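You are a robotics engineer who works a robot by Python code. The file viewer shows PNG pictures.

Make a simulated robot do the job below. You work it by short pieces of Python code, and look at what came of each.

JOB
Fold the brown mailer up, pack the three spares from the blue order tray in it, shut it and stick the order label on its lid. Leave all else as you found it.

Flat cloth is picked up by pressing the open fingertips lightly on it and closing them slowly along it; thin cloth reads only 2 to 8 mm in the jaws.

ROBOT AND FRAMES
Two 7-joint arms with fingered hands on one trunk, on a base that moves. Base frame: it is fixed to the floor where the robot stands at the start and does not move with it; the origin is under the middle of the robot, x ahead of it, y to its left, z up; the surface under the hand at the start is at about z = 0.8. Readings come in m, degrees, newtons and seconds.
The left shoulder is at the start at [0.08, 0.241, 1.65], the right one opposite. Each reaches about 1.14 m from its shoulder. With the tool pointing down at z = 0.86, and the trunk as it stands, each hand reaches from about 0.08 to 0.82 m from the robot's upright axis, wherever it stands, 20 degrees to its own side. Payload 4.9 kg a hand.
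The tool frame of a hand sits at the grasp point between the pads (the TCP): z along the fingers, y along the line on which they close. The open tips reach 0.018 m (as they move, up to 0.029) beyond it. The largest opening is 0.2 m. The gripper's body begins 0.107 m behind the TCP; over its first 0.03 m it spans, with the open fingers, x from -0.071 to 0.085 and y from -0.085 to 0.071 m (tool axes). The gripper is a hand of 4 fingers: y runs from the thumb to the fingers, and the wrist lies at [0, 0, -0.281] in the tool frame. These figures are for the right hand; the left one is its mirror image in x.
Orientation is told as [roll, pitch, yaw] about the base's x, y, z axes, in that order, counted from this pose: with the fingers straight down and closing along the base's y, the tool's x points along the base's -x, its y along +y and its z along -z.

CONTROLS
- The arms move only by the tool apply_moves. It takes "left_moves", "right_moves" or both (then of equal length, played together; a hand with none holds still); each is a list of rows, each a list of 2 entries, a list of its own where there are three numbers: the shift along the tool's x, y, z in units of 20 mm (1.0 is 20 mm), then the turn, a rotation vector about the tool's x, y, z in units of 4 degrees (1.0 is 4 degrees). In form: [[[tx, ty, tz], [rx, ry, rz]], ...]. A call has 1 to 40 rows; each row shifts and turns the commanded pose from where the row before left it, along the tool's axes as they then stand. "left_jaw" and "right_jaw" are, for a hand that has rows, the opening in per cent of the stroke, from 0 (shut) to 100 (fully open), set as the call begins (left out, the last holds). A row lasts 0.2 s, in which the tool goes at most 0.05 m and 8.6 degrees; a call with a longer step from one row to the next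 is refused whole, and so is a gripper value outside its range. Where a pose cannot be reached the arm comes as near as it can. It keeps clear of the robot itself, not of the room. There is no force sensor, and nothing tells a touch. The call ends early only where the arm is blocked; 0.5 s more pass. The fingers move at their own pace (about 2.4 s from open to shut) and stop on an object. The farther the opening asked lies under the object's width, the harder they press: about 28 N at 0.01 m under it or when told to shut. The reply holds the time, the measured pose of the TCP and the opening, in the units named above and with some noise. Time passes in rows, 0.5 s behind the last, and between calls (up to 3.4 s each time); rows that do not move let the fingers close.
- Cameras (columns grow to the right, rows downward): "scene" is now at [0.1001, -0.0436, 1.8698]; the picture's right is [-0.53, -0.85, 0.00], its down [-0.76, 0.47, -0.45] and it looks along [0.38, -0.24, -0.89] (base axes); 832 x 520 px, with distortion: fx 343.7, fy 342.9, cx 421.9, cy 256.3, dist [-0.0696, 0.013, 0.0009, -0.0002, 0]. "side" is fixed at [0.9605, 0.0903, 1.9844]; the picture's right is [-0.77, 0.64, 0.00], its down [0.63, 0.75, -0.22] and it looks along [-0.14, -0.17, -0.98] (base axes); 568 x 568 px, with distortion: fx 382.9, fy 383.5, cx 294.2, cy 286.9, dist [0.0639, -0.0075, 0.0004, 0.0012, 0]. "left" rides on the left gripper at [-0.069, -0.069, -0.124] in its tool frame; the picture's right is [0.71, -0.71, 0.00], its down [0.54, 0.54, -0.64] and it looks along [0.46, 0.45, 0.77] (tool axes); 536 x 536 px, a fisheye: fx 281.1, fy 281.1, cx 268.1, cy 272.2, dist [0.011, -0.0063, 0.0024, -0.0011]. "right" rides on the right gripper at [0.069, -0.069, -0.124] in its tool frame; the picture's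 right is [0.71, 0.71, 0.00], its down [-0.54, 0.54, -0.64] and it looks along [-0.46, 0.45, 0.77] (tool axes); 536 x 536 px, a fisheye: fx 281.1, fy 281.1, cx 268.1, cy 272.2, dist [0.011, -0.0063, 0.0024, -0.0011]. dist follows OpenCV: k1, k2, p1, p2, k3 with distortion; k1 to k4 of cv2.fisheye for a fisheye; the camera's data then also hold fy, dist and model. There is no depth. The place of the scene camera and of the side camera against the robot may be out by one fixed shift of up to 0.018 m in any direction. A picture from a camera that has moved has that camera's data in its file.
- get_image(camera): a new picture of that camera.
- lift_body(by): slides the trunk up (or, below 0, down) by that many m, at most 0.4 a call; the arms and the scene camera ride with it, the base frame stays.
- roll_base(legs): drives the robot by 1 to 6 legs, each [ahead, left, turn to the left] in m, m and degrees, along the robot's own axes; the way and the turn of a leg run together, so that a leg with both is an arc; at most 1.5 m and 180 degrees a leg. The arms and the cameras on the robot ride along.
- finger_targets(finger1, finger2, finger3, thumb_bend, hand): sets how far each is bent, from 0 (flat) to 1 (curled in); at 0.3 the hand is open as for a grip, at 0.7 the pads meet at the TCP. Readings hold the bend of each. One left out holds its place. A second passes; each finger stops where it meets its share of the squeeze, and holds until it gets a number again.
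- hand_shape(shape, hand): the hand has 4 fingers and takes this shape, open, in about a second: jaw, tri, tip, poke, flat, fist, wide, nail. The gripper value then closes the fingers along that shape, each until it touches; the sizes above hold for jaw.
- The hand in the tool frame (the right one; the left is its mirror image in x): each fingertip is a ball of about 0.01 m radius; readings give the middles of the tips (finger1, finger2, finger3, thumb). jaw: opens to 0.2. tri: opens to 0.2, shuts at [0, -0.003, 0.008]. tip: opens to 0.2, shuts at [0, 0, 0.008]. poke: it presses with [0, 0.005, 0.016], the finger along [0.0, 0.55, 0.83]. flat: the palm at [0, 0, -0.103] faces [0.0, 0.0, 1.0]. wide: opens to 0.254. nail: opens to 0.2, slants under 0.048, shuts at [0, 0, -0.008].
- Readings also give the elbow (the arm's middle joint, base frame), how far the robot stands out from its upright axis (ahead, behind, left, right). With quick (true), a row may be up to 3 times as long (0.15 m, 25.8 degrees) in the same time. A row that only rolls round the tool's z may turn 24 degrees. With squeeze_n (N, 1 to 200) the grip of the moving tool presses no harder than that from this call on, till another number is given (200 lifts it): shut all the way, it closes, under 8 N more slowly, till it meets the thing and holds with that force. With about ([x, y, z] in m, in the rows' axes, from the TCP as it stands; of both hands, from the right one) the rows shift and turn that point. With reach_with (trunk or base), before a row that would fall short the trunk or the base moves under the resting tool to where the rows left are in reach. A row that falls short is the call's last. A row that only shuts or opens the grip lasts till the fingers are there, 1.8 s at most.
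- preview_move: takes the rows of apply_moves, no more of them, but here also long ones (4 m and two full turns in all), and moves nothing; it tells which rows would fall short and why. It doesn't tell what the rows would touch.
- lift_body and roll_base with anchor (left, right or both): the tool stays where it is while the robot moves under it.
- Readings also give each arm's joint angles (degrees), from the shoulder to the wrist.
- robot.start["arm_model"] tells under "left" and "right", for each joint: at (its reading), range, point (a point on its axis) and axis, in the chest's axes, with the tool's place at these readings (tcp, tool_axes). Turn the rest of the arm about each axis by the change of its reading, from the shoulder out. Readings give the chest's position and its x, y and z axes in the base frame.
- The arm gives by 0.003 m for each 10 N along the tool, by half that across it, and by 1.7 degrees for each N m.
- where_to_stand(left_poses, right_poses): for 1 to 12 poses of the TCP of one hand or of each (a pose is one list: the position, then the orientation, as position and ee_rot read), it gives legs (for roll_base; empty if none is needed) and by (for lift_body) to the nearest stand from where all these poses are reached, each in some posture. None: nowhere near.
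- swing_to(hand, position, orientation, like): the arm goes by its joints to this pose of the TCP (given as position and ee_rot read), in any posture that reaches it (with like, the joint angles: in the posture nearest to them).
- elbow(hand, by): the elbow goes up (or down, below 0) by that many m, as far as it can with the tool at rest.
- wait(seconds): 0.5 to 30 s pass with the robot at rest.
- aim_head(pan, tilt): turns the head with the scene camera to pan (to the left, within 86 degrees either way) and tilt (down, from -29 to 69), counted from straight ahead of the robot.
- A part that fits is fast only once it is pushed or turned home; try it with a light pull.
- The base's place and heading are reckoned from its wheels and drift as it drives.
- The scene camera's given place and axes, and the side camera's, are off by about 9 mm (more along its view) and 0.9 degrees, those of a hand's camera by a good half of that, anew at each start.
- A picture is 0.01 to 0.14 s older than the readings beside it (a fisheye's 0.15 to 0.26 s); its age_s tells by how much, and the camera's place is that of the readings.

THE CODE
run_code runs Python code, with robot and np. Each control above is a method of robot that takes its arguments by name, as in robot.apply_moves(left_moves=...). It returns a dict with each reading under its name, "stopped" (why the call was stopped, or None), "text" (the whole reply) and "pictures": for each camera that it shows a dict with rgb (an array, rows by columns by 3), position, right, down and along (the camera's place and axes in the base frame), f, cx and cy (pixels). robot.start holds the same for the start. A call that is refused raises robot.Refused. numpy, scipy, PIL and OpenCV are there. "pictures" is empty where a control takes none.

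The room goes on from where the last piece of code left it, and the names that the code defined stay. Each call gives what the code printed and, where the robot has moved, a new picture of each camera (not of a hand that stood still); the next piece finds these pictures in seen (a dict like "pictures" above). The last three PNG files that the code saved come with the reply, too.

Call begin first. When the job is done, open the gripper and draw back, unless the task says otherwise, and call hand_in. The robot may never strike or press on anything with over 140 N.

Request:
begin()

```text
The code runs in /workdir/runs/start0.
t: 0.0
left_position: [0.5857, -0.0429, 1.1016]
left_ee_rot: [0.2, 0.0, 0.0]
left_width: 0.2
left_shape: jaw
left_bend: [0.3, 0.3, 0.3, 0.3]
left_fingertips: [[-0.1101, 0.0005, 0.0081], [0.0001, 0.1101, 0.0086], [0.1101, -0.0002, 0.0084], [0.0002, -0.1097, 0.0079]]
left_joint angles: [-42.7, 19.9, 17.1, 96.4, -6.4, -115.3, 113.9]
left_elbow: [0.2279, 0.1212, 1.2448]
right_position: [0.3218, -0.4919, 1.0344]
right_ee_rot: [0.1, 0.1, 0.0]
right_width: 0.1997
right_shape: jaw
right_bend: [0.3, 0.3, 0.3, 0.3]
right_fingertips: [[0.1082, -0.0003, 0.0084], [0.0001, 0.1084, 0.0081], [-0.109, 0.0002, 0.0082], [-0.0005, -0.1103, 0.008]]
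right_joint angles: [29.5, -12.7, 14.1, 123.7, 3.3, -111.2, -132.1]
right_elbow: [0.023, -0.2195, 1.2069]
trunk travel left (down, up): [-0.668, 0.172]
robot x, y, heading: [-0.0007, -0.0025, -0.2]
stands out: [0.707, 0.3, 0.349, 0.613]
chest position: [0.0047, -0.0024, 1.6488]
chest axes: [[1.0, 0.0, -0.0025], [0.0, 1.0, 0.0015], [0.0025, -0.0015, 1.0]]
head pan, tilt: [-32.0, 62.9]
at 0 s; pictures: scene, right, left, side
```

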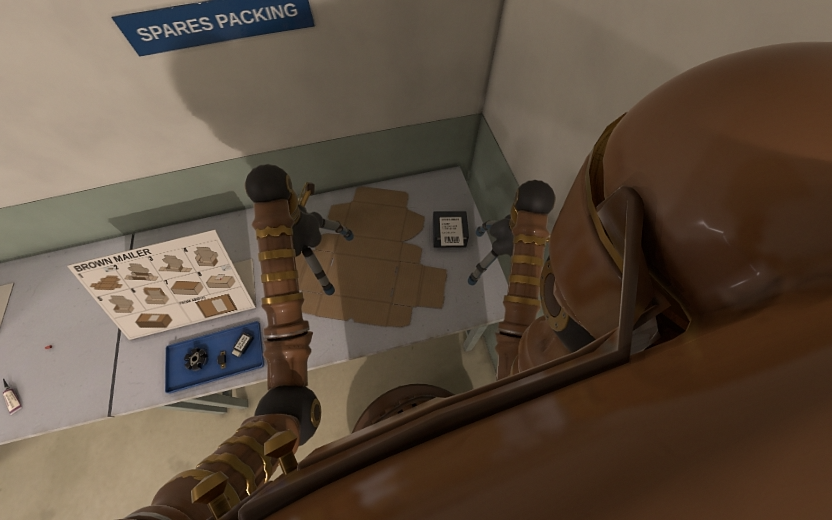

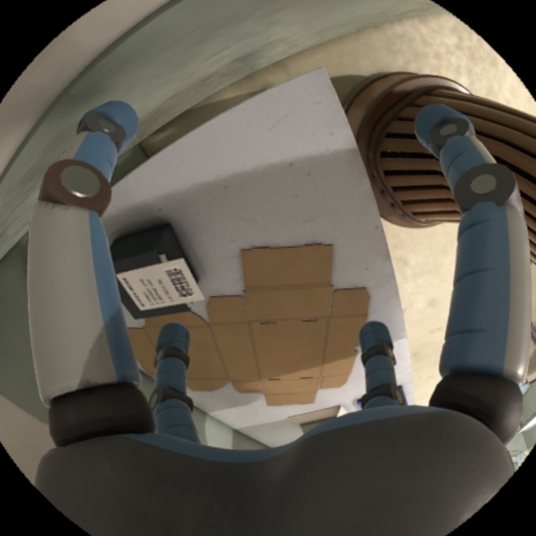

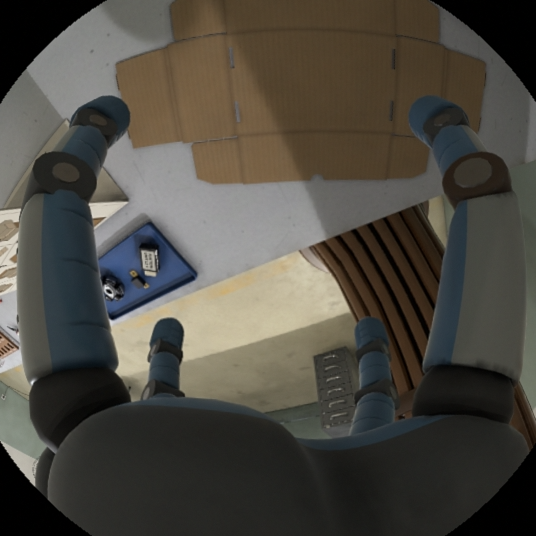

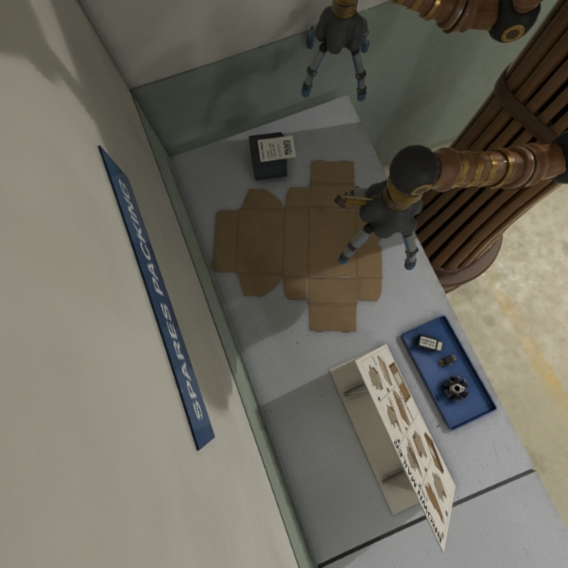

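```python
import numpy as np, cv2, os
from PIL import Image
print(robot.start.keys())
for k,v in robot.start['pictures'].items():
    print(k,{a:(b if a!='rgb' else b.shape) for a,b in v.items()})
print(robot.start['arm_model'])
def crop(img,box,s,name):
    im=Image.fromarray(img).crop(box); im=im.resize((int(im.width*s),int(im.height*s)),Image.LANCZOS); im.save(name)
P=robot.start['pictures']
crop(P['scene']['rgb'],(50,210,290,410),5,'a.png')
crop(P['side']['rgb'],(190,110,420,350),4,'b.png')
print([m for m in dir(robot) if not m.startswith('_')])
```

```text
dict_keys(['stopped', 'text', 't', 'left_position', 'left_ee_rot', 'left_width', 'left_shape', 'left_bend', 'left_fingertips', 'left_joint angles', 'left_elbow', 'right_position', 'right_ee_rot', 'right_width', 'right_shape', 'right_bend', 'right_fingertips', 'right_joint angles', 'right_elbow', 'trunk travel left (down, up)', 'robot x, y, heading', 'stands out', 'chest position', 'chest axes', 'head pan, tilt', 'pictures', 'arm_model'])
scene {'position': array([ 0.1001, -0.0436,  1.8698]), 'right': array([-5.298e-01, -8.481e-01,  1.000e-04]), 'down': array([-0.7563,  0.4724, -0.4525]), 'along': array([ 0.3838, -0.2398, -0.8917]), 'f': 343.7, 'cx': 421.9, 'cy': 256.3, 'fy': 342.9, 'dist': array([-0.0696,  0.013 ,  0.0009, -0.0002,  0.    ]), 'model': 'radial', 'age_s': 0.091, 'rgb': (520, 832, 3)}
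right {'position': array([ 0.2515, -0.5616,  1.1581]), 'right': array([-0.7076,  0.7066,  0.0018]), 'down': array([0.5415, 0.5406, 0.6439]), 'along': array([ 0.4541,  0.4565, -0.7651]), 'f': 281.1, 'cx': 268.1, 'cy': 272.2, 'fy': 281.1, 'dist': array([ 0.011 , -0.0063,  0.0024, -0.0011]), 'model': 'fisheye', 'age_s': 0.201, 'rgb': (536, 536, 3)}
left {'position': array([ 0.6545, -0.1121,  1.2235]), 'right': array([-0.7071, -0.7071, -0.0014]), 'down': array([-0.5414,  0.5402,  0.6443]), 'along': array([-0.4548,  0.4564, -0.7648]), 'f': 281.1, 'cx': 268.1, 'cy': 272.2, 'fy': 281.1, 'dist': array([ 0.011 , -0.0063,  0.0024, -0.0011]), 'model': 'fisheye', 'age_s': 0.217, 'rgb': (536, 536, 3)}
side {'position': array([0.9605, 0.0903, 1.9844]), 'right': array([-0.7663,  0.6425,  0.    ]), 'down': array([ 0.6269,  0.7476, -0.2193]), 'along': array([-0.1409, -0.1681, -0.9757]), 'f': 382.9, 'cx': 294.2, 'cy': 286.9, 'fy': 383.5, 'dist': array([ 0.0639, -0.0075,  0.0004,  0.0012,  0.    ]), 'model': 'radial', 'age_s': 0.081, 'rgb': (568, 568, 3)}
{'left': {'at': [-42.71, 19.94, 17.05, 96.41, -6.39, -115.31, 113.88], 'range': [[-107.0, 107.0], [-66.0, 124.0], [-147.0, 147.0], [2.0, 147.0], [-164.0, 164.0], [-115.0, 115.0], [-172.0, 172.0]], 'point': [[0.0756, 0.2435, 0.1103], [0.0759, 0.2434, 0.0], [0.1099, 0.2121, -0.126], [0.2246, 0.123, -0.4064], [0.3479, 0.0633, -0.3865], [0.5795, -0.0392, -0.2653], [0.5798, -0.0393, -0.3353]], 'axis': [[-0.0025, 0.0015, 1.0], [-0.6783, -0.7348, -0.0006], [-0.253, 0.2327, 0.9391], [-0.4461, -0.8893, 0.1002], [-0.8249, 0.3652, -0.4315], [-0.4047, -0.9144, -0.0001], [-0.0041, 0.0017, 1.0]], 'slides': [False, False, False, False, False, False, False], 'tcp': [0.5806, -0.0396, -0.546], 'tool_axes': [[-1.0, -0.0001, -0.0041], [-0.0001, 1.0, -0.0017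], [0.0041, -0.0017, -1.0]]}, 'right': {'at': [29.51, -12.7, 14.15, 123.67, 3.35, -111.22, -132.1], 'range': [[-107.0, 107.0], [-66.0, 124.0], [-147.0, 147.0], [2.0, 147.0], [-164.0, 164.0], [-115.0, 115.0], [-172.0, 172.0]], 'point': [[0.0756, -0.2384, 0.111], [0.0759, -0.2385, 0.0007], [0.0506, -0.2242, -0.1303], [0.0205, -0.2188, -0.4446], [0.1213, -0.3132, -0.4347], [0.315, -0.4885, -0.3319], [0.3153, -0.4886, -0.4019]], 'axis': [[0.0025, -0.0015, -1.0], [-0.4925, -0.8703, 0.0001], [-0.189, 0.1069, -0.9761], [-0.6853, -0.7263, 0.0531], [0.6901, -0.6243, 0.366], [-0.6705, -0.7419, -0.0012], [0.004, -0.002, -1.0]], 'slides': [False, False, False, False, False, False, False], 'tcp': [0.3162, -0.489, -0.6126], 'tool_axes': [[-1.0, 0.0002, -0.004], [0.0002, 1.0, -0.002], [0.004, -0.002, -1.0]]}}
['Refused', 'start']
at 0 s; pictures: a.png, b.png
```

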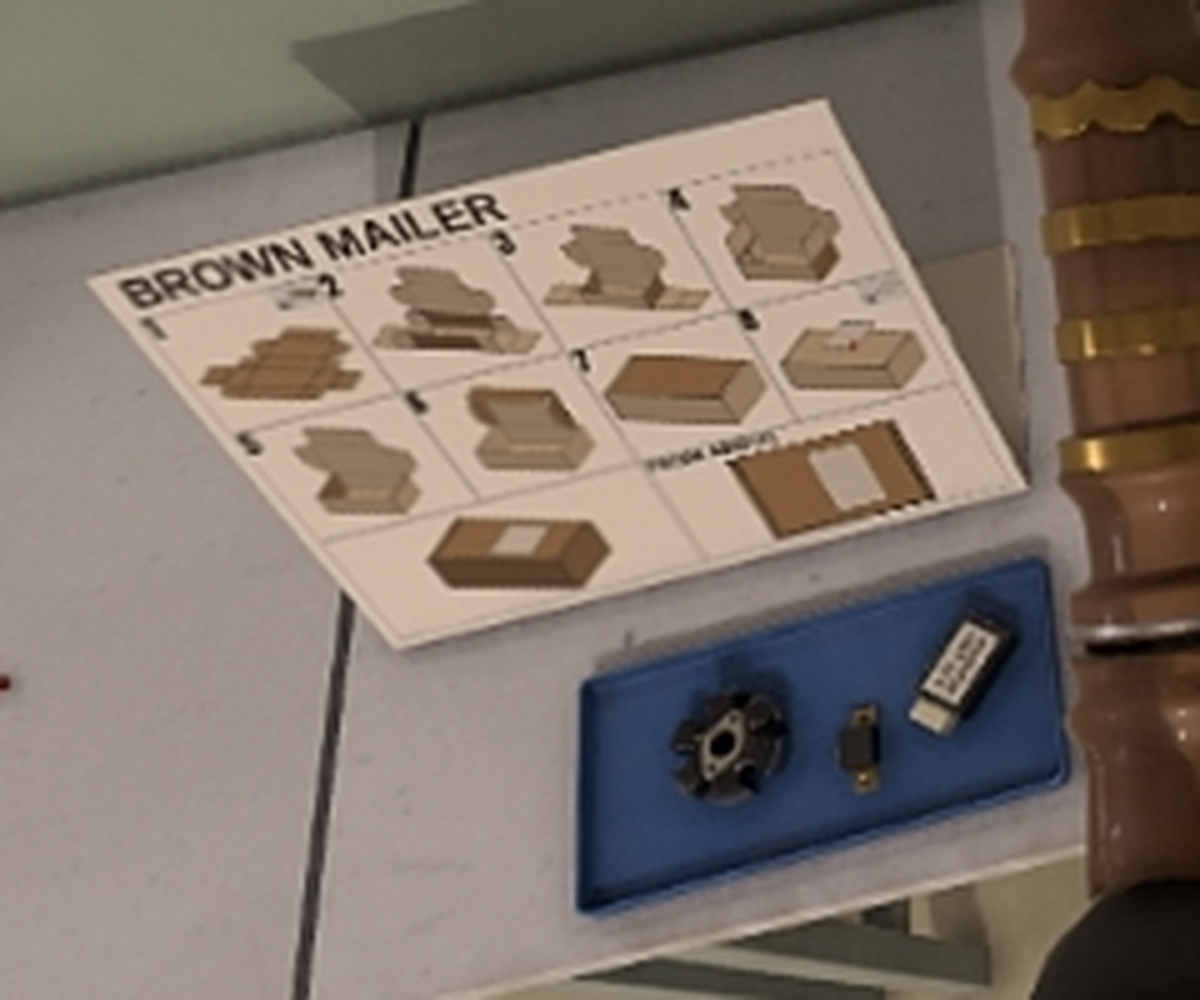

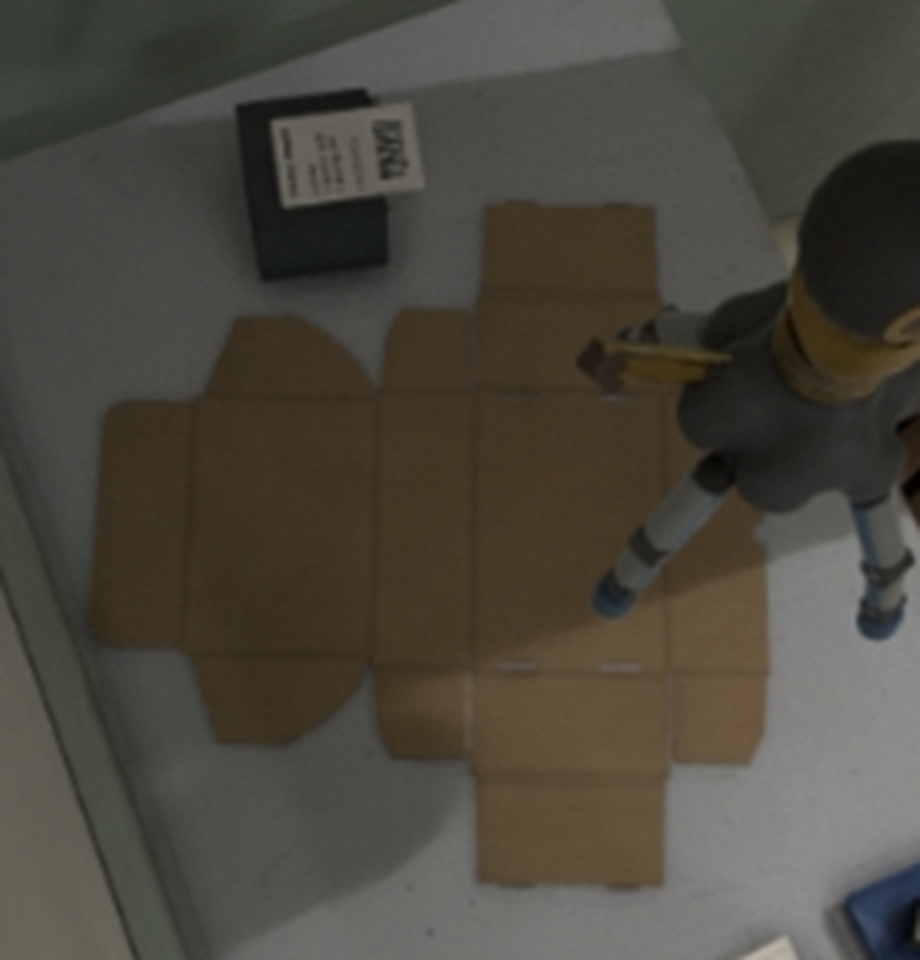

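```python
helpers = r'''
import numpy as np, cv2
from PIL import Image, ImageDraw
from scipy.spatial.transform import Rotation as Rot
def camR(c): 
    R=np.array([c['right'],c['down'],c['along']],float)
    u,s,vt=np.linalg.svd(R); return u@vt
def proj(c,X):
    X=np.asarray(X,float); sh=X.shape[:-1]; X=X.reshape(-1,3)
    Y=(X-np.array(c['position']))@camR(c).T
    d=np.array(c['dist'])
    if c['model']=='fisheye':
        r=np.hypot(Y[:,0],Y[:,1])+1e-12; th=np.arctan2(r,Y[:,2])
        td=th*(1+d[0]*th**2+d[1]*th**4+d[2]*th**6+d[3]*th**8)
        x=td*Y[:,0]/r; y=td*Y[:,1]/r
    else:
        z=np.maximum(Y[:,2],1e-3)
        a=Y[:,0]/z; b=Y[:,1]/z; r2=np.minimum(a*a+b*b,6)
        k=1+d[0]*r2+d[1]*r2**2+d[4]*r2**3
        x=a*k+2*d[2]*a*b+d[3]*(r2+2*a*a); y=b*k+d[2]*(r2+2*b*b)+2*d[3]*a*b
    return np.stack([c['f']*x+c['cx'],c['fy']*y+c['cy']],-1).reshape(sh+(2,))
def ray(c,uv):
    K=np.array([[c['f'],0,c['cx']],[0,c['fy'],c['cy']],[0,0,1]])
    d=np.array(c['dist'],float)
    if c['model']=='fisheye':
        x=(uv[0]-c['cx'])/c['f']; y=(uv[1]-c['cy'])/c['fy']; td=np.hypot(x,y)+1e-12; th=td
        for i in range(20): th=td/(1+d[0]*th**2+d[1]*th**4+d[2]*th**6+d[3]*th**8)
        v=np.array([np.sin(th)*x/td,np.sin(th)*y/td,np.cos(th)])
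    else:
        p=cv2.undistortPointsIter(np.array([[uv]],float),K,d,None,None,(3,50,1e-9))[0,0] if hasattr(cv2,'undistortPointsIter') else cv2.undistortPoints(np.array([[uv]],float),K,d)[0,0]
        v=np.array([p[0],p[1],1.0]); v/=np.linalg.norm(v)
    return camR(c).T@v
def onz(c,uv,z):
    r=ray(c,uv); p=np.array(c['position']); return p+r*(z-p[2])/r[2]
def tri(obs):
    A=np.zeros((3,3)); b=np.zeros(3)
    for c,uv in obs:
        r=ray(c,uv); M=np.eye(3)-np.outer(r,r); A+=M; b+=M@np.array(c['position'])
    X=np.linalg.solve(A,b)
    return X,[float(np.linalg.norm(np.cross(X-np.array(c['position']),ray(c,uv)))) for c,uv in obs]
def planeview(c,o,ex,ey,w,h,res):
    # o centre, ex picture right, ey picture down
    xs=(np.arange(int(w/res))-int(w/res)/2)*res; ys=(np.arange(int(h/res))-int(h/res)/2)*res
    G=np.array(o)[None,None]+xs[None,:,None]*np.array(ex)+ys[:,None,None]*np.array(ey)
    uv=proj(c,G).astype(np.float32)
    return cv2.remap(c['rgb'],uv[...,0],uv[...,1],cv2.INTER_CUBIC)
def crop(img,box,s,name,gain=1.0):
    if gain!=1: img=np.clip(img.astype(float)*gain,0,255).astype(np.uint8)
    im=Image.fromarray(img).crop(box); im=im.resize((int(im.width*s),int(im.height*s)),Image.LANCZOS); im.save(name)
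R0=np.diag([-1.,1,-1])
def rpy2R(e): return Rot.from_euler('xyz',e,degrees=True).as_matrix()@R0
def R2rpy(R): return Rot.from_matrix(R@R0.T).as_euler('xyz',degrees=True)
'''
open('h.py','w').write(helpers); exec(helpers)
for k in ['side','scene','left']:
    im=planeview(P[k],[0.55,0.0,0.8],[0,-1,0],[-1,0,0],1.4,1.0,0.00125)
    Image.fromarray(im).save(k+'_o.png')
```

```text
at 0 s; pictures: side_o.png, scene_o.png, left_o.png
```

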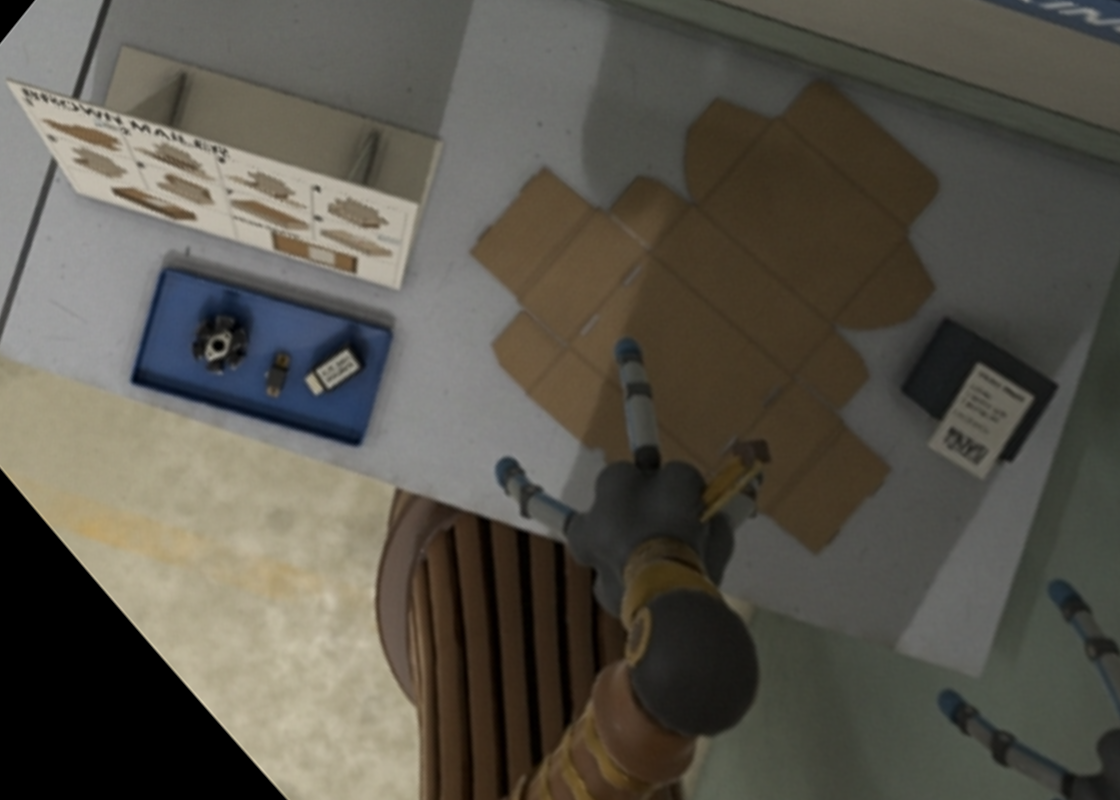

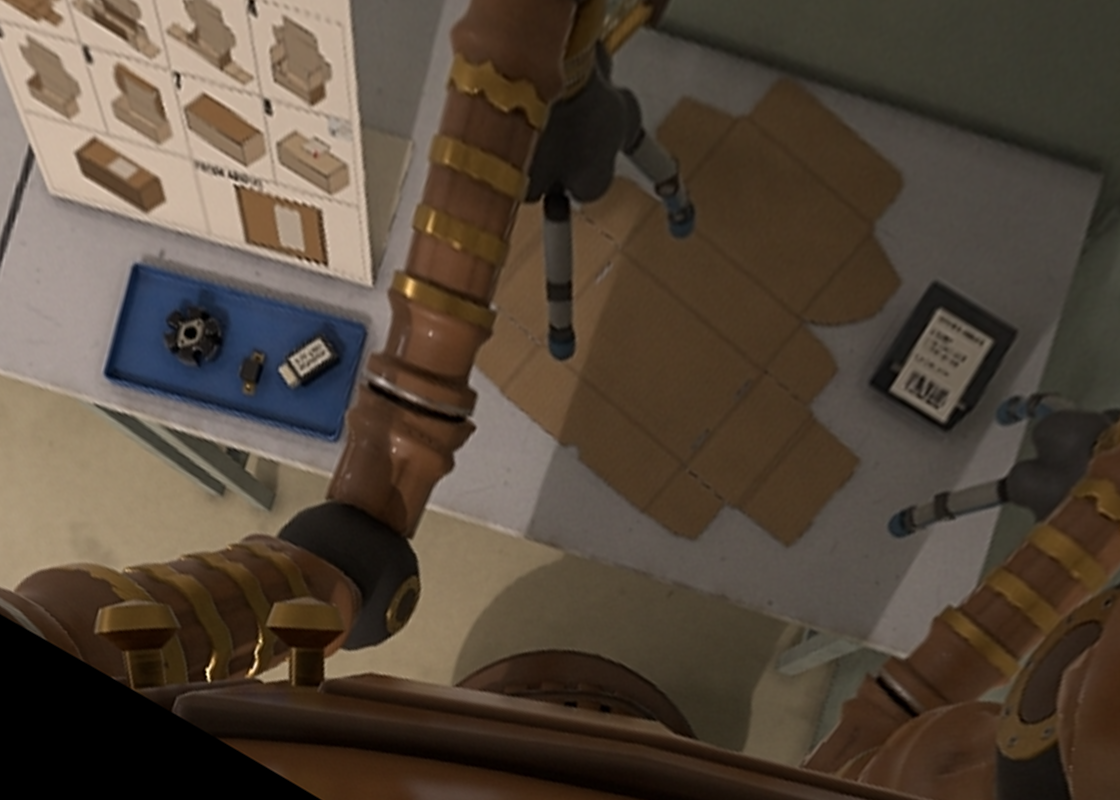

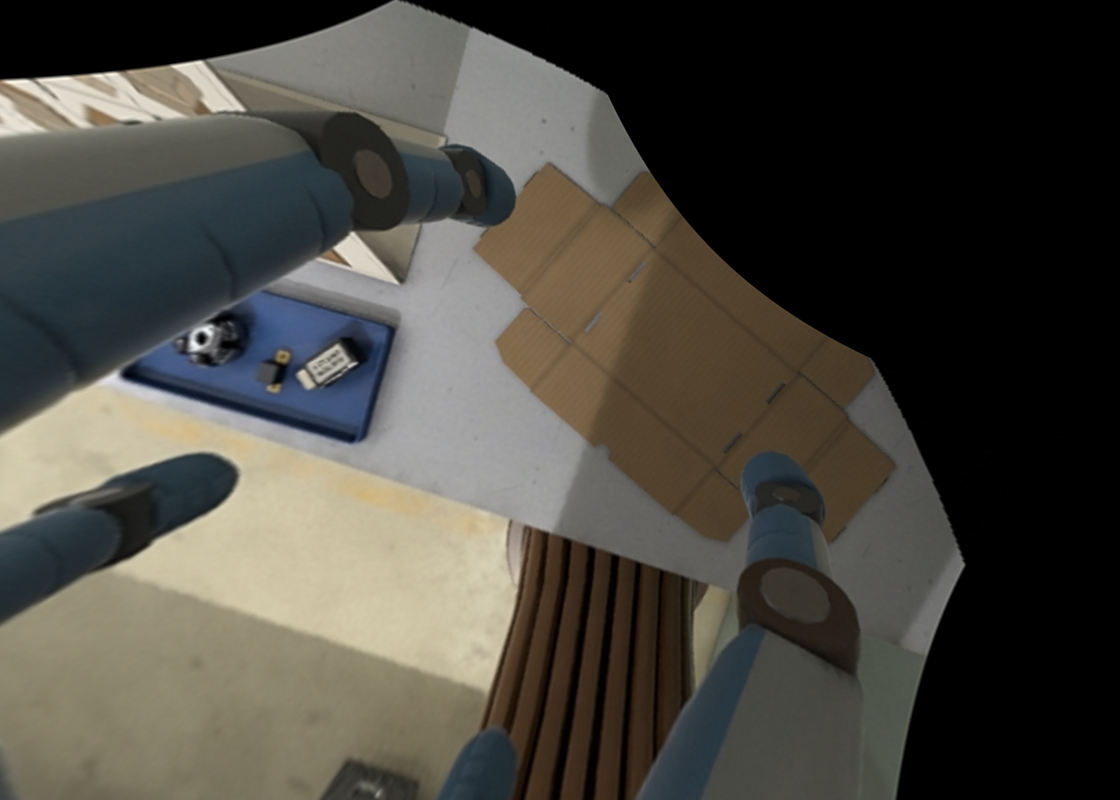

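```python
for a,b in [((67.5,265.5),(443,549)),((215,230),(355,360)),((255.5,307),(386,344)),((129,339.5),(456,487))]:
    print(tri([(P['scene'],a),(P['side'],b)]))
def o2w(u,v): return np.array([0.55-(v-400)*0.00125,-(u-560)*0.00125,0.8])
# slots etc. between side and left
for name,a,b in [('slot',(592,324),(594,321)),('slot2',(632,277),(637,274)),('slot3',(773,396),(776,394)),('corner',(890,469),(896,466)),('corner2',(472,250),(474,246))]:
    print(name,tri([(P['side'],proj(P['side'],o2w(*a))),(P['left'],proj(P['left'],o2w(*b)))]))
print('table corner',o2w(982,675),o2w(1120,165),o2w(590,0),o2w(0,358))
mot = r'''
S={'r':robot.start}; CMD={}
def upd(r):
    S['r']=r; return r
def meas(h):
    r=S['r']; return np.array(r[h+'_position'],float), rpy2R(r[h+'_ee_rot'])
def sync(h=None):
    for k in ([h] if h else ['left','right']): CMD[k]=meas(k)
def interp(a,b,n):
    rv=Rot.from_matrix(a[1].T@b[1]).as_rotvec()
    return [(a[0]+(b[0]-a[0])*i/n, a[1]@Rot.from_rotvec(rv*i/n).as_matrix()) for i in range(1,n+1)]
def nsteps(a,b,v,w):
    d=np.linalg.norm(b[0]-a[0]); ang=np.degrees(Rot.from_matrix(a[1].T@b[1]).magnitude())
    return max(1,int(np.ceil(max(d/v,ang/w)-1e-6)))
def torows(start,poses):
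    rows=[]; p,R=start
    for q,Q in poses:
        rows.append([list(map(float,R.T@(q-p)/0.02)),list(map(float,np.degrees(Rot.from_matrix(R.T@Q).as_rotvec())/4))]); p,R=q,Q
    return rows
def status(hs=('left','right')):
    r=S['r']
    for h in hs:
        p,R=meas(h); e=(p-CMD[h][0])*1000; a=np.degrees(Rot.from_matrix(R@CMD[h][1].T).as_rotvec())
        print(h[0].upper(),'p',np.round(p,4),'rpy',r[h+'_ee_rot'],'err mm',np.round(e,1),'deg',np.round(a,1),'w',r[h+'_width'],'q',r[h+'_joint angles'])
def play(L=None,R=None,**kw):
    n=max(len(L or []),len(R or []))
    if L: L=list(L)+[L[-1]]*(n-len(L))
    if R: R=list(R)+[R[-1]]*(n-len(R))
    for i in range(0,n,40):
        a=dict(kw)
        if L: a['left_moves']=torows(CMD['left'],L[i:i+40])
        if R: a['right_moves']=torows(CMD['right'],R[i:i+40])
        r=upd(robot.apply_moves(**a))
        if L: CMD['left']=L[i:i+40][-1]
        if R: CMD['right']=R[i:i+40][-1]
        if r['stopped']:
            print('STOPPED',r['stopped']); status()
            if L: sync('left')
            if R: sync('right')
            raise RuntimeError('stopped')
    return r
def plan(L=None,R=None,v=0.03,w=7):
    # L,R: lists of waypoints (same count if both)
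    if isinstance(L,tuple): L=[L]
    if isinstance(R,tuple): R=[R]
    cl,cr=CMD['left'],CMD['right']; pl=[];pr=[]
    for i in range(max(len(L or []),len(R or []))):
        tl=L[min(i,len(L)-1)] if L else cl; tr=R[min(i,len(R)-1)] if R else cr
        n=max(nsteps(cl,tl,v,w),nsteps(cr,tr,v,w))
        pl+=interp(cl,tl,n); pr+=interp(cr,tr,n); cl,cr=tl,tr
    return (pl if L else None),(pr if R else None)
def go(L=None,R=None,v=0.03,w=7,**kw):
    pl,pr=plan(L,R,v,w); return play(pl,pr,**kw)
def prev(L=None,R=None):
    pl,pr=plan(L,R,0.08,15); a={}
    if pl: a['left_moves']=torows(CMD['left'],pl[:40])
    if pr: a['right_moves']=torows(CMD['right'],pr[:40])
    r=robot.preview_move(**a); print(r['text']); return r
def pic(n):
    r=robot.get_image(camera=n); return r['pictures'][n]
'''
open('m.py','w').write(mot); exec(mot); sync()
status()
```

```text
(array([0.94522133, 0.57323744, 1.0595794 ]), [0.014594014727530753, 0.014594014727530814])
(array([0.82775048, 0.17335066, 1.0632928 ]), [0.015119768051669149, 0.01511976805166916])
(array([0.68832045, 0.21626791, 0.81025411]), [0.014761272845237329, 0.014761272845237176])
(array([0.80719587, 0.62221877, 0.80020016]), [0.013074426599125359, 0.013074426599125223])
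slot (array([ 0.6471573 , -0.04126174,  0.8017764 ]), [0.0022097096455404963, 0.0022097096455393705])
slot2 (array([ 0.70563824, -0.09309625,  0.80066899]), [0.0036408147094523892, 0.0036408147094502442])
slot3 (array([ 0.56508989, -0.25766532,  0.83100718]), [0.0008380578321909732, 0.0008380578321902975])
corner (array([ 0.47708526, -0.40102029,  0.82664034]), [0.0019991113254182154, 0.001999111325416765])
corner2 (array([0.7400635 , 0.1083046 , 0.80206043]), [0.002703298689410991, 0.0027032986894096707])
table corner [ 0.20625 -0.5275   0.8    ] [ 0.84375 -0.7      0.8    ] [ 1.05   -0.0375  0.8   ] [0.6025 0.7    0.8   ]
L p [ 0.5857 -0.0429  1.1016] rpy [0.2, 0.0, 0.0] err mm [0. 0. 0.] deg [0. 0. 0.] w 0.2 q [-42.7, 19.9, 17.1, 96.4, -6.4, -115.3, 113.9]
R p [ 0.3218 -0.4919  1.0344] rpy [0.1, 0.1, 0.0] err mm [0. 0. 0.] deg [0. 0. 0.] w 0.1997 q [29.5, -12.7, 14.1, 123.7, 3.3, -111.2, -132.1]
at 0 s; pictures: none, as the robot has not moved
```

```python
CAMOFF={'left':np.array([-0.069,-0.069,-0.124]),'right':np.array([0.069,-0.069,-0.124])}
cc=np.array([0.82,0.40,0.935]); 
Rl=Rot.from_rotvec(np.radians(-12)*np.array([0.29,0.957,0])).as_matrix()@rpy2R([0,0,-152])
al=Rl@np.array([0.46,0.45,0.77]); print(al)
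pl=cc-0.33*al-Rl@CAMOFF['left']; print(pl)
mid=(np.array([0.56,0.2,1.12]),rpy2R([0,0,-76]))
r=prev(L=[mid,(pl,Rl)])
```

```text
[ 0.75716955 -0.22371842 -0.6193903 ]
[0.68608282 0.4384391  1.03839596]
every row is in reach
left fingertips at the last pose, as now bent (base frame): [[0.591, 0.387, 1.013], [0.737, 0.342, 1.045], [0.782, 0.491, 1.045], [0.637, 0.535, 1.013]]
at 0 s; pictures: scene, side
```

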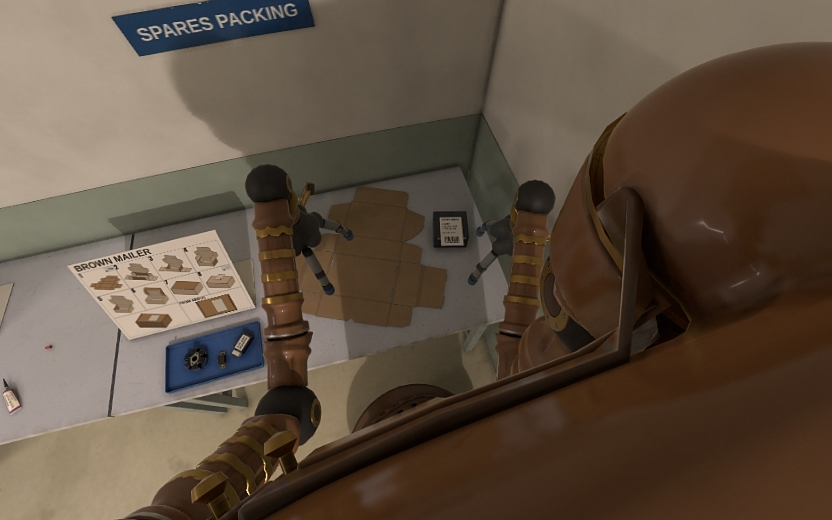

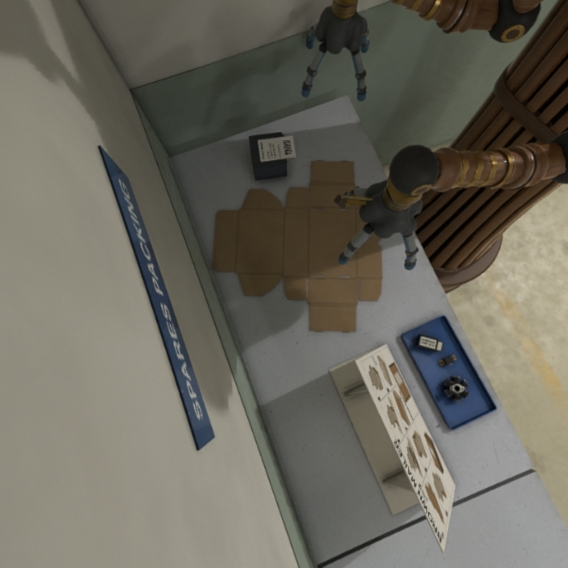

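```python
r=go(L=[mid,(pl,Rl)],v=0.04,w=8); status()
c=pic('left')
ex=np.array([-0.29,-0.957,0]); n=np.array([-0.836,0.253,0.485]); ey=np.cross(ex,n); ey*= -np.sign(ey[2])
Image.fromarray(planeview(c,cc,ex,ey,0.5,0.36,0.0004)).save('a.png')
```

```text
L p [0.6856 0.4411 1.0371] rpy [8.5, 8.1, -151.2] err mm [-0.5  2.7 -1.3] deg [-0.2  0.3  0.2] w 0.2 q [-20.1, 28.8, 60.3, 87.5, -14.9, -95.4, -102.5]
R p [ 0.3217 -0.4921  1.0345] rpy [0.1, 0.1, 0.0] err mm [-0.1 -0.2  0.1] deg [0. 0. 0.] w 0.1997 q [29.6, -12.7, 14.2, 123.6, 3.4, -111.2, -132.2]
at 5 s; pictures: scene, left, side, a.png
```

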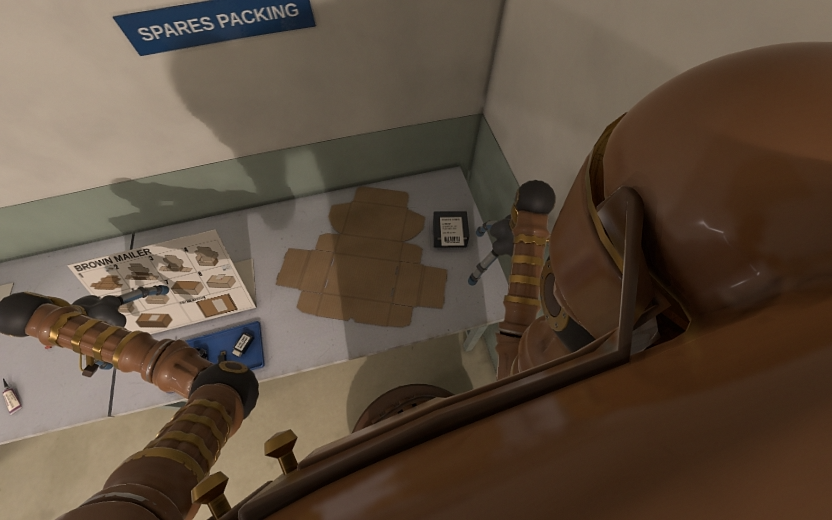

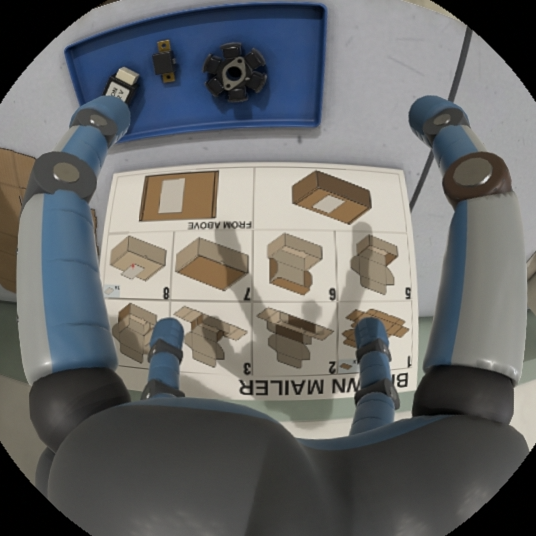

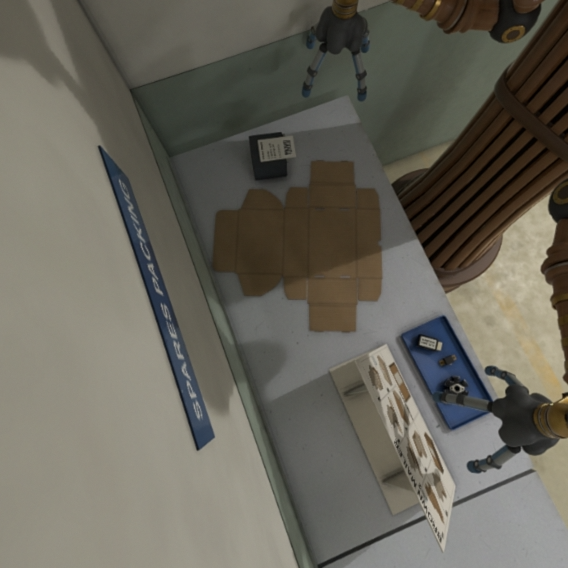

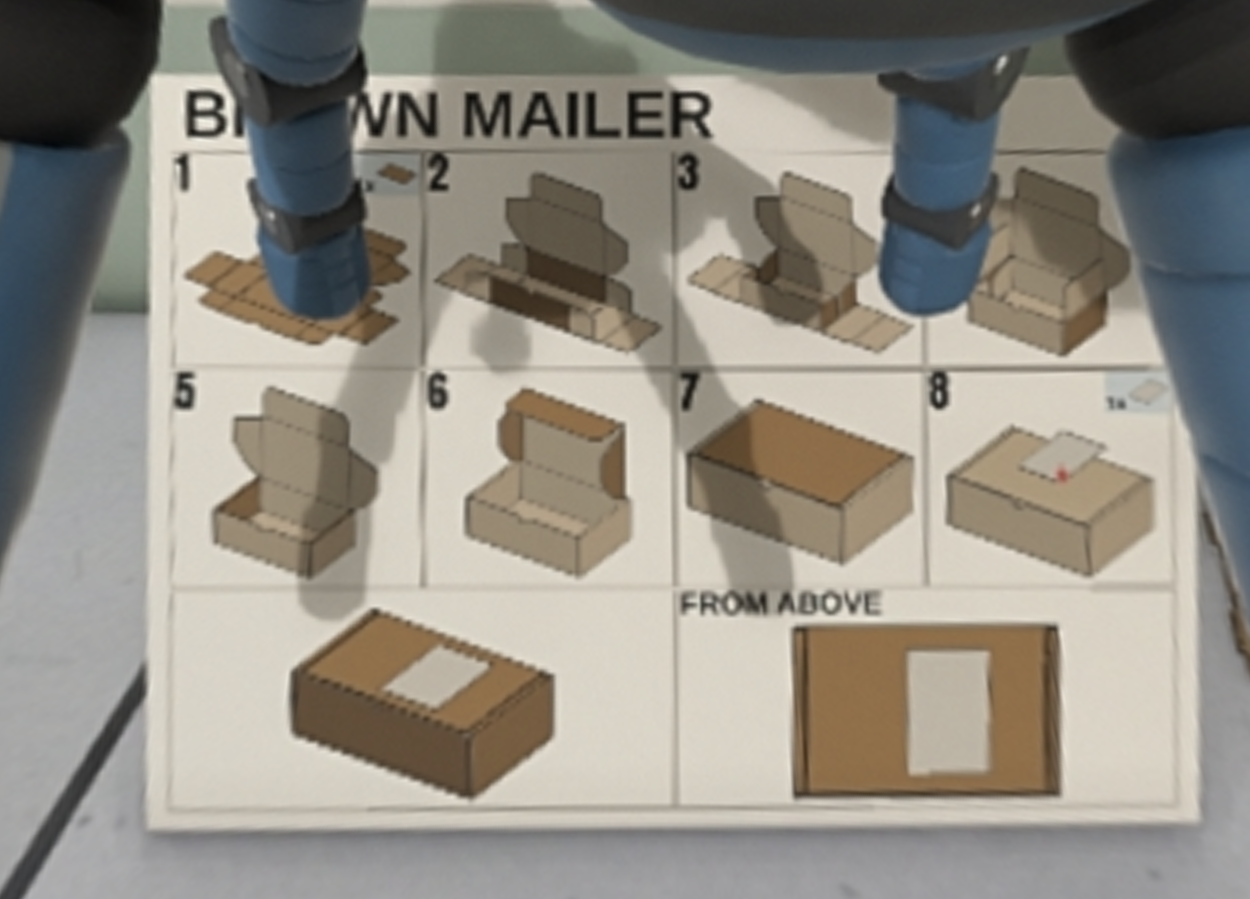

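```python
c_card1=c
r=go(L=(pl+np.array([0.04,-0.012,0.075]),Rl)); 
c=pic('left'); c_card2=c
Image.fromarray(planeview(c,cc-0.05*ey,ex,ey,0.44,0.22,0.0003)).save('a.png')
r=go(L=(np.array([0.62,0.40,1.02]),rpy2R([0,0,-62])),v=0.04,w=8); status()
c=pic('left'); c_tray1=c
Image.fromarray(planeview(c,[0.61,0.37,0.81],[0,-1,0],[-1,0,0],0.4,0.3,0.0004)).save('b.png')
```

```text
L p [0.6199 0.4008 1.0199] rpy [0.2, 0.0, -61.9] err mm [-0.1  0.8 -0.1] deg [ 0.1 -0.2  0.1] w 0.2 q [-37.3, 37.1, 83.4, 91.7, -36.8, -95.1, -20.3]
R p [ 0.322  -0.4924  1.0343] rpy [0.1, 0.1, 0.0] err mm [ 0.2 -0.5 -0.1] deg [0. 0. 0.] w 0.1997 q [29.5, -12.7, 14.2, 123.6, 3.4, -111.3, -132.2]
at 9 s; pictures: scene, left, side, a.png, b.png
```

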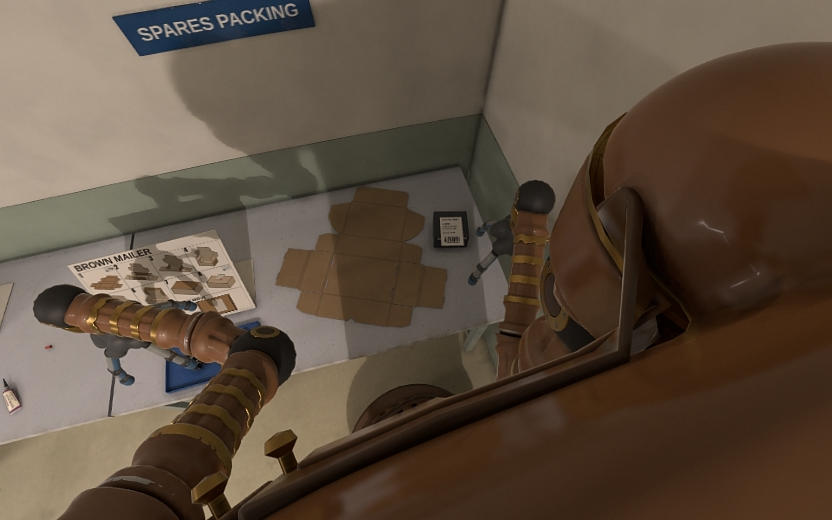

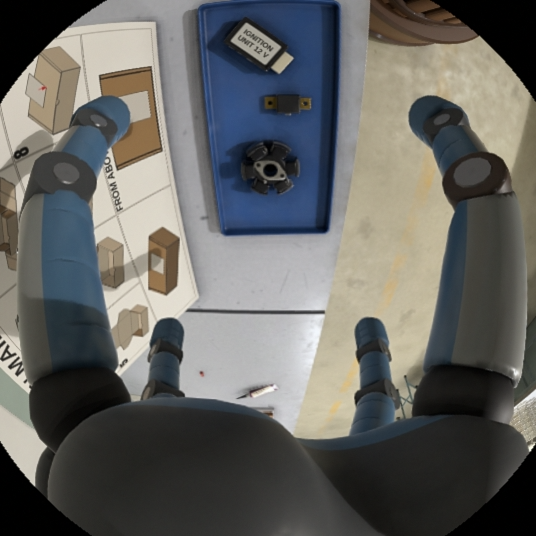

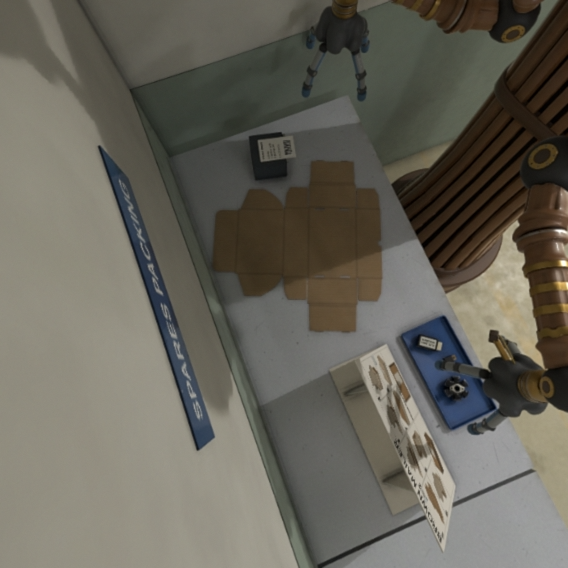

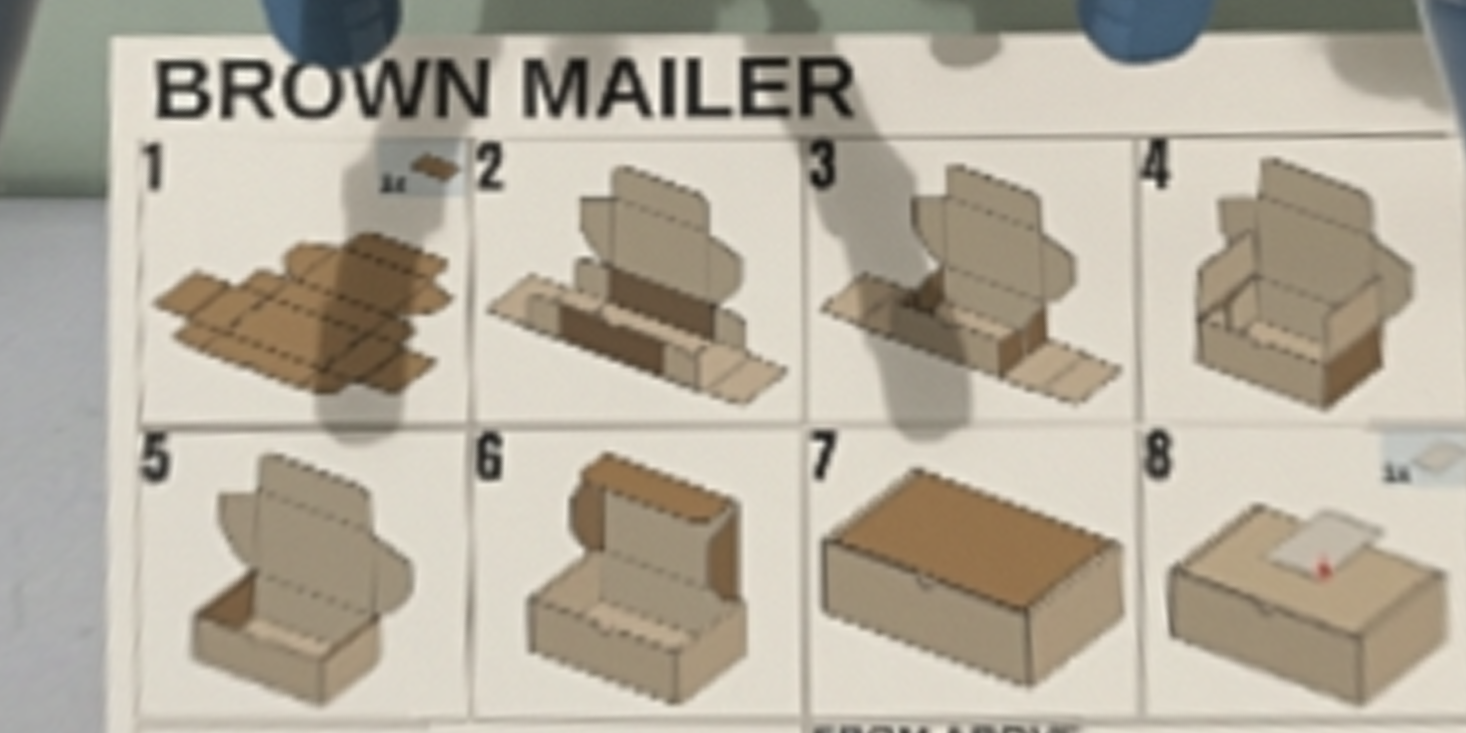

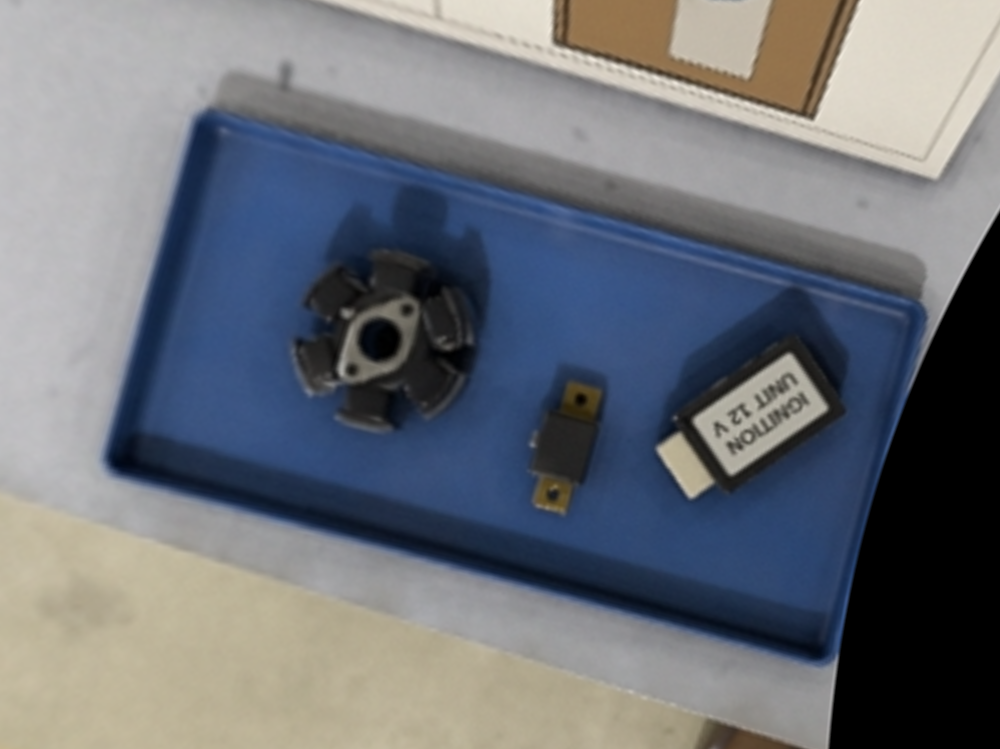

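```python
B0=np.array([0.594,-0.156,0.8]); yawB=-41.0
def Bf(yaw): 
    a=np.radians(yaw); return np.array([[np.sin(a),-np.cos(a),0],[np.cos(a),np.sin(a),0],[0,0,1]]).T  # columns u,v,w
RB=Bf(yawB)
def bview(c,name,w=0.66,h=0.6,res=0.0006,ctr=(0,0.08,0.002),gain=1.3):
    im=planeview(c,B0+RB@np.array(ctr),RB[:,0],-RB[:,1],w,h,res)
    im=np.clip(im*gain,0,255).astype(np.uint8); Image.fromarray(im).save(name); return im
CL=[]
go(L=(np.array([0.58,0.15,1.1]),rpy2R([0,0,-100])),v=0.04,w=8)
for i,(p,e) in enumerate([([0.62,-0.10,1.05],[0,0,-176]),([0.62,-0.12,1.05],[0,0,-86]),([0.56,-0.12,1.05],[0,0,4])]):
    go(L=(np.array(p),rpy2R(e)),v=0.04,w=8); robot.wait(seconds=0.5); c=pic('left'); CL.append(c); status(['left']); bview(c,'v%d.png'%i)
```

```text
L p [ 0.6194 -0.0988  1.0509] rpy [0.3, -0.1, -176.1] err mm [-0.6  1.2  0.9] deg [-0.3  0.1 -0.1] w 0.2 q [-71.4, 37.9, 64.5, 81.1, -33.8, -97.8, -78.9]
L p [ 0.6199 -0.1196  1.0492] rpy [-0.4, -0.1, -85.9] err mm [-0.1  0.4 -0.8] deg [-0.1  0.4  0.1] w 0.2 q [-75.6, 50.2, 81.8, 78.2, -49.3, -88.9, 4.0]
L p [ 0.5592 -0.1198  1.0485] rpy [-0.2, -0.1, 4.0] err mm [-0.8  0.2 -1.5] deg [-0.2 -0.1 -0. ] w 0.2 q [-85.4, 60.3, 100.3, 88.5, -59.7, -80.1, 85.5]
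at 22 s; pictures: scene, left, side, v0.png, v1.png, v2.png
```

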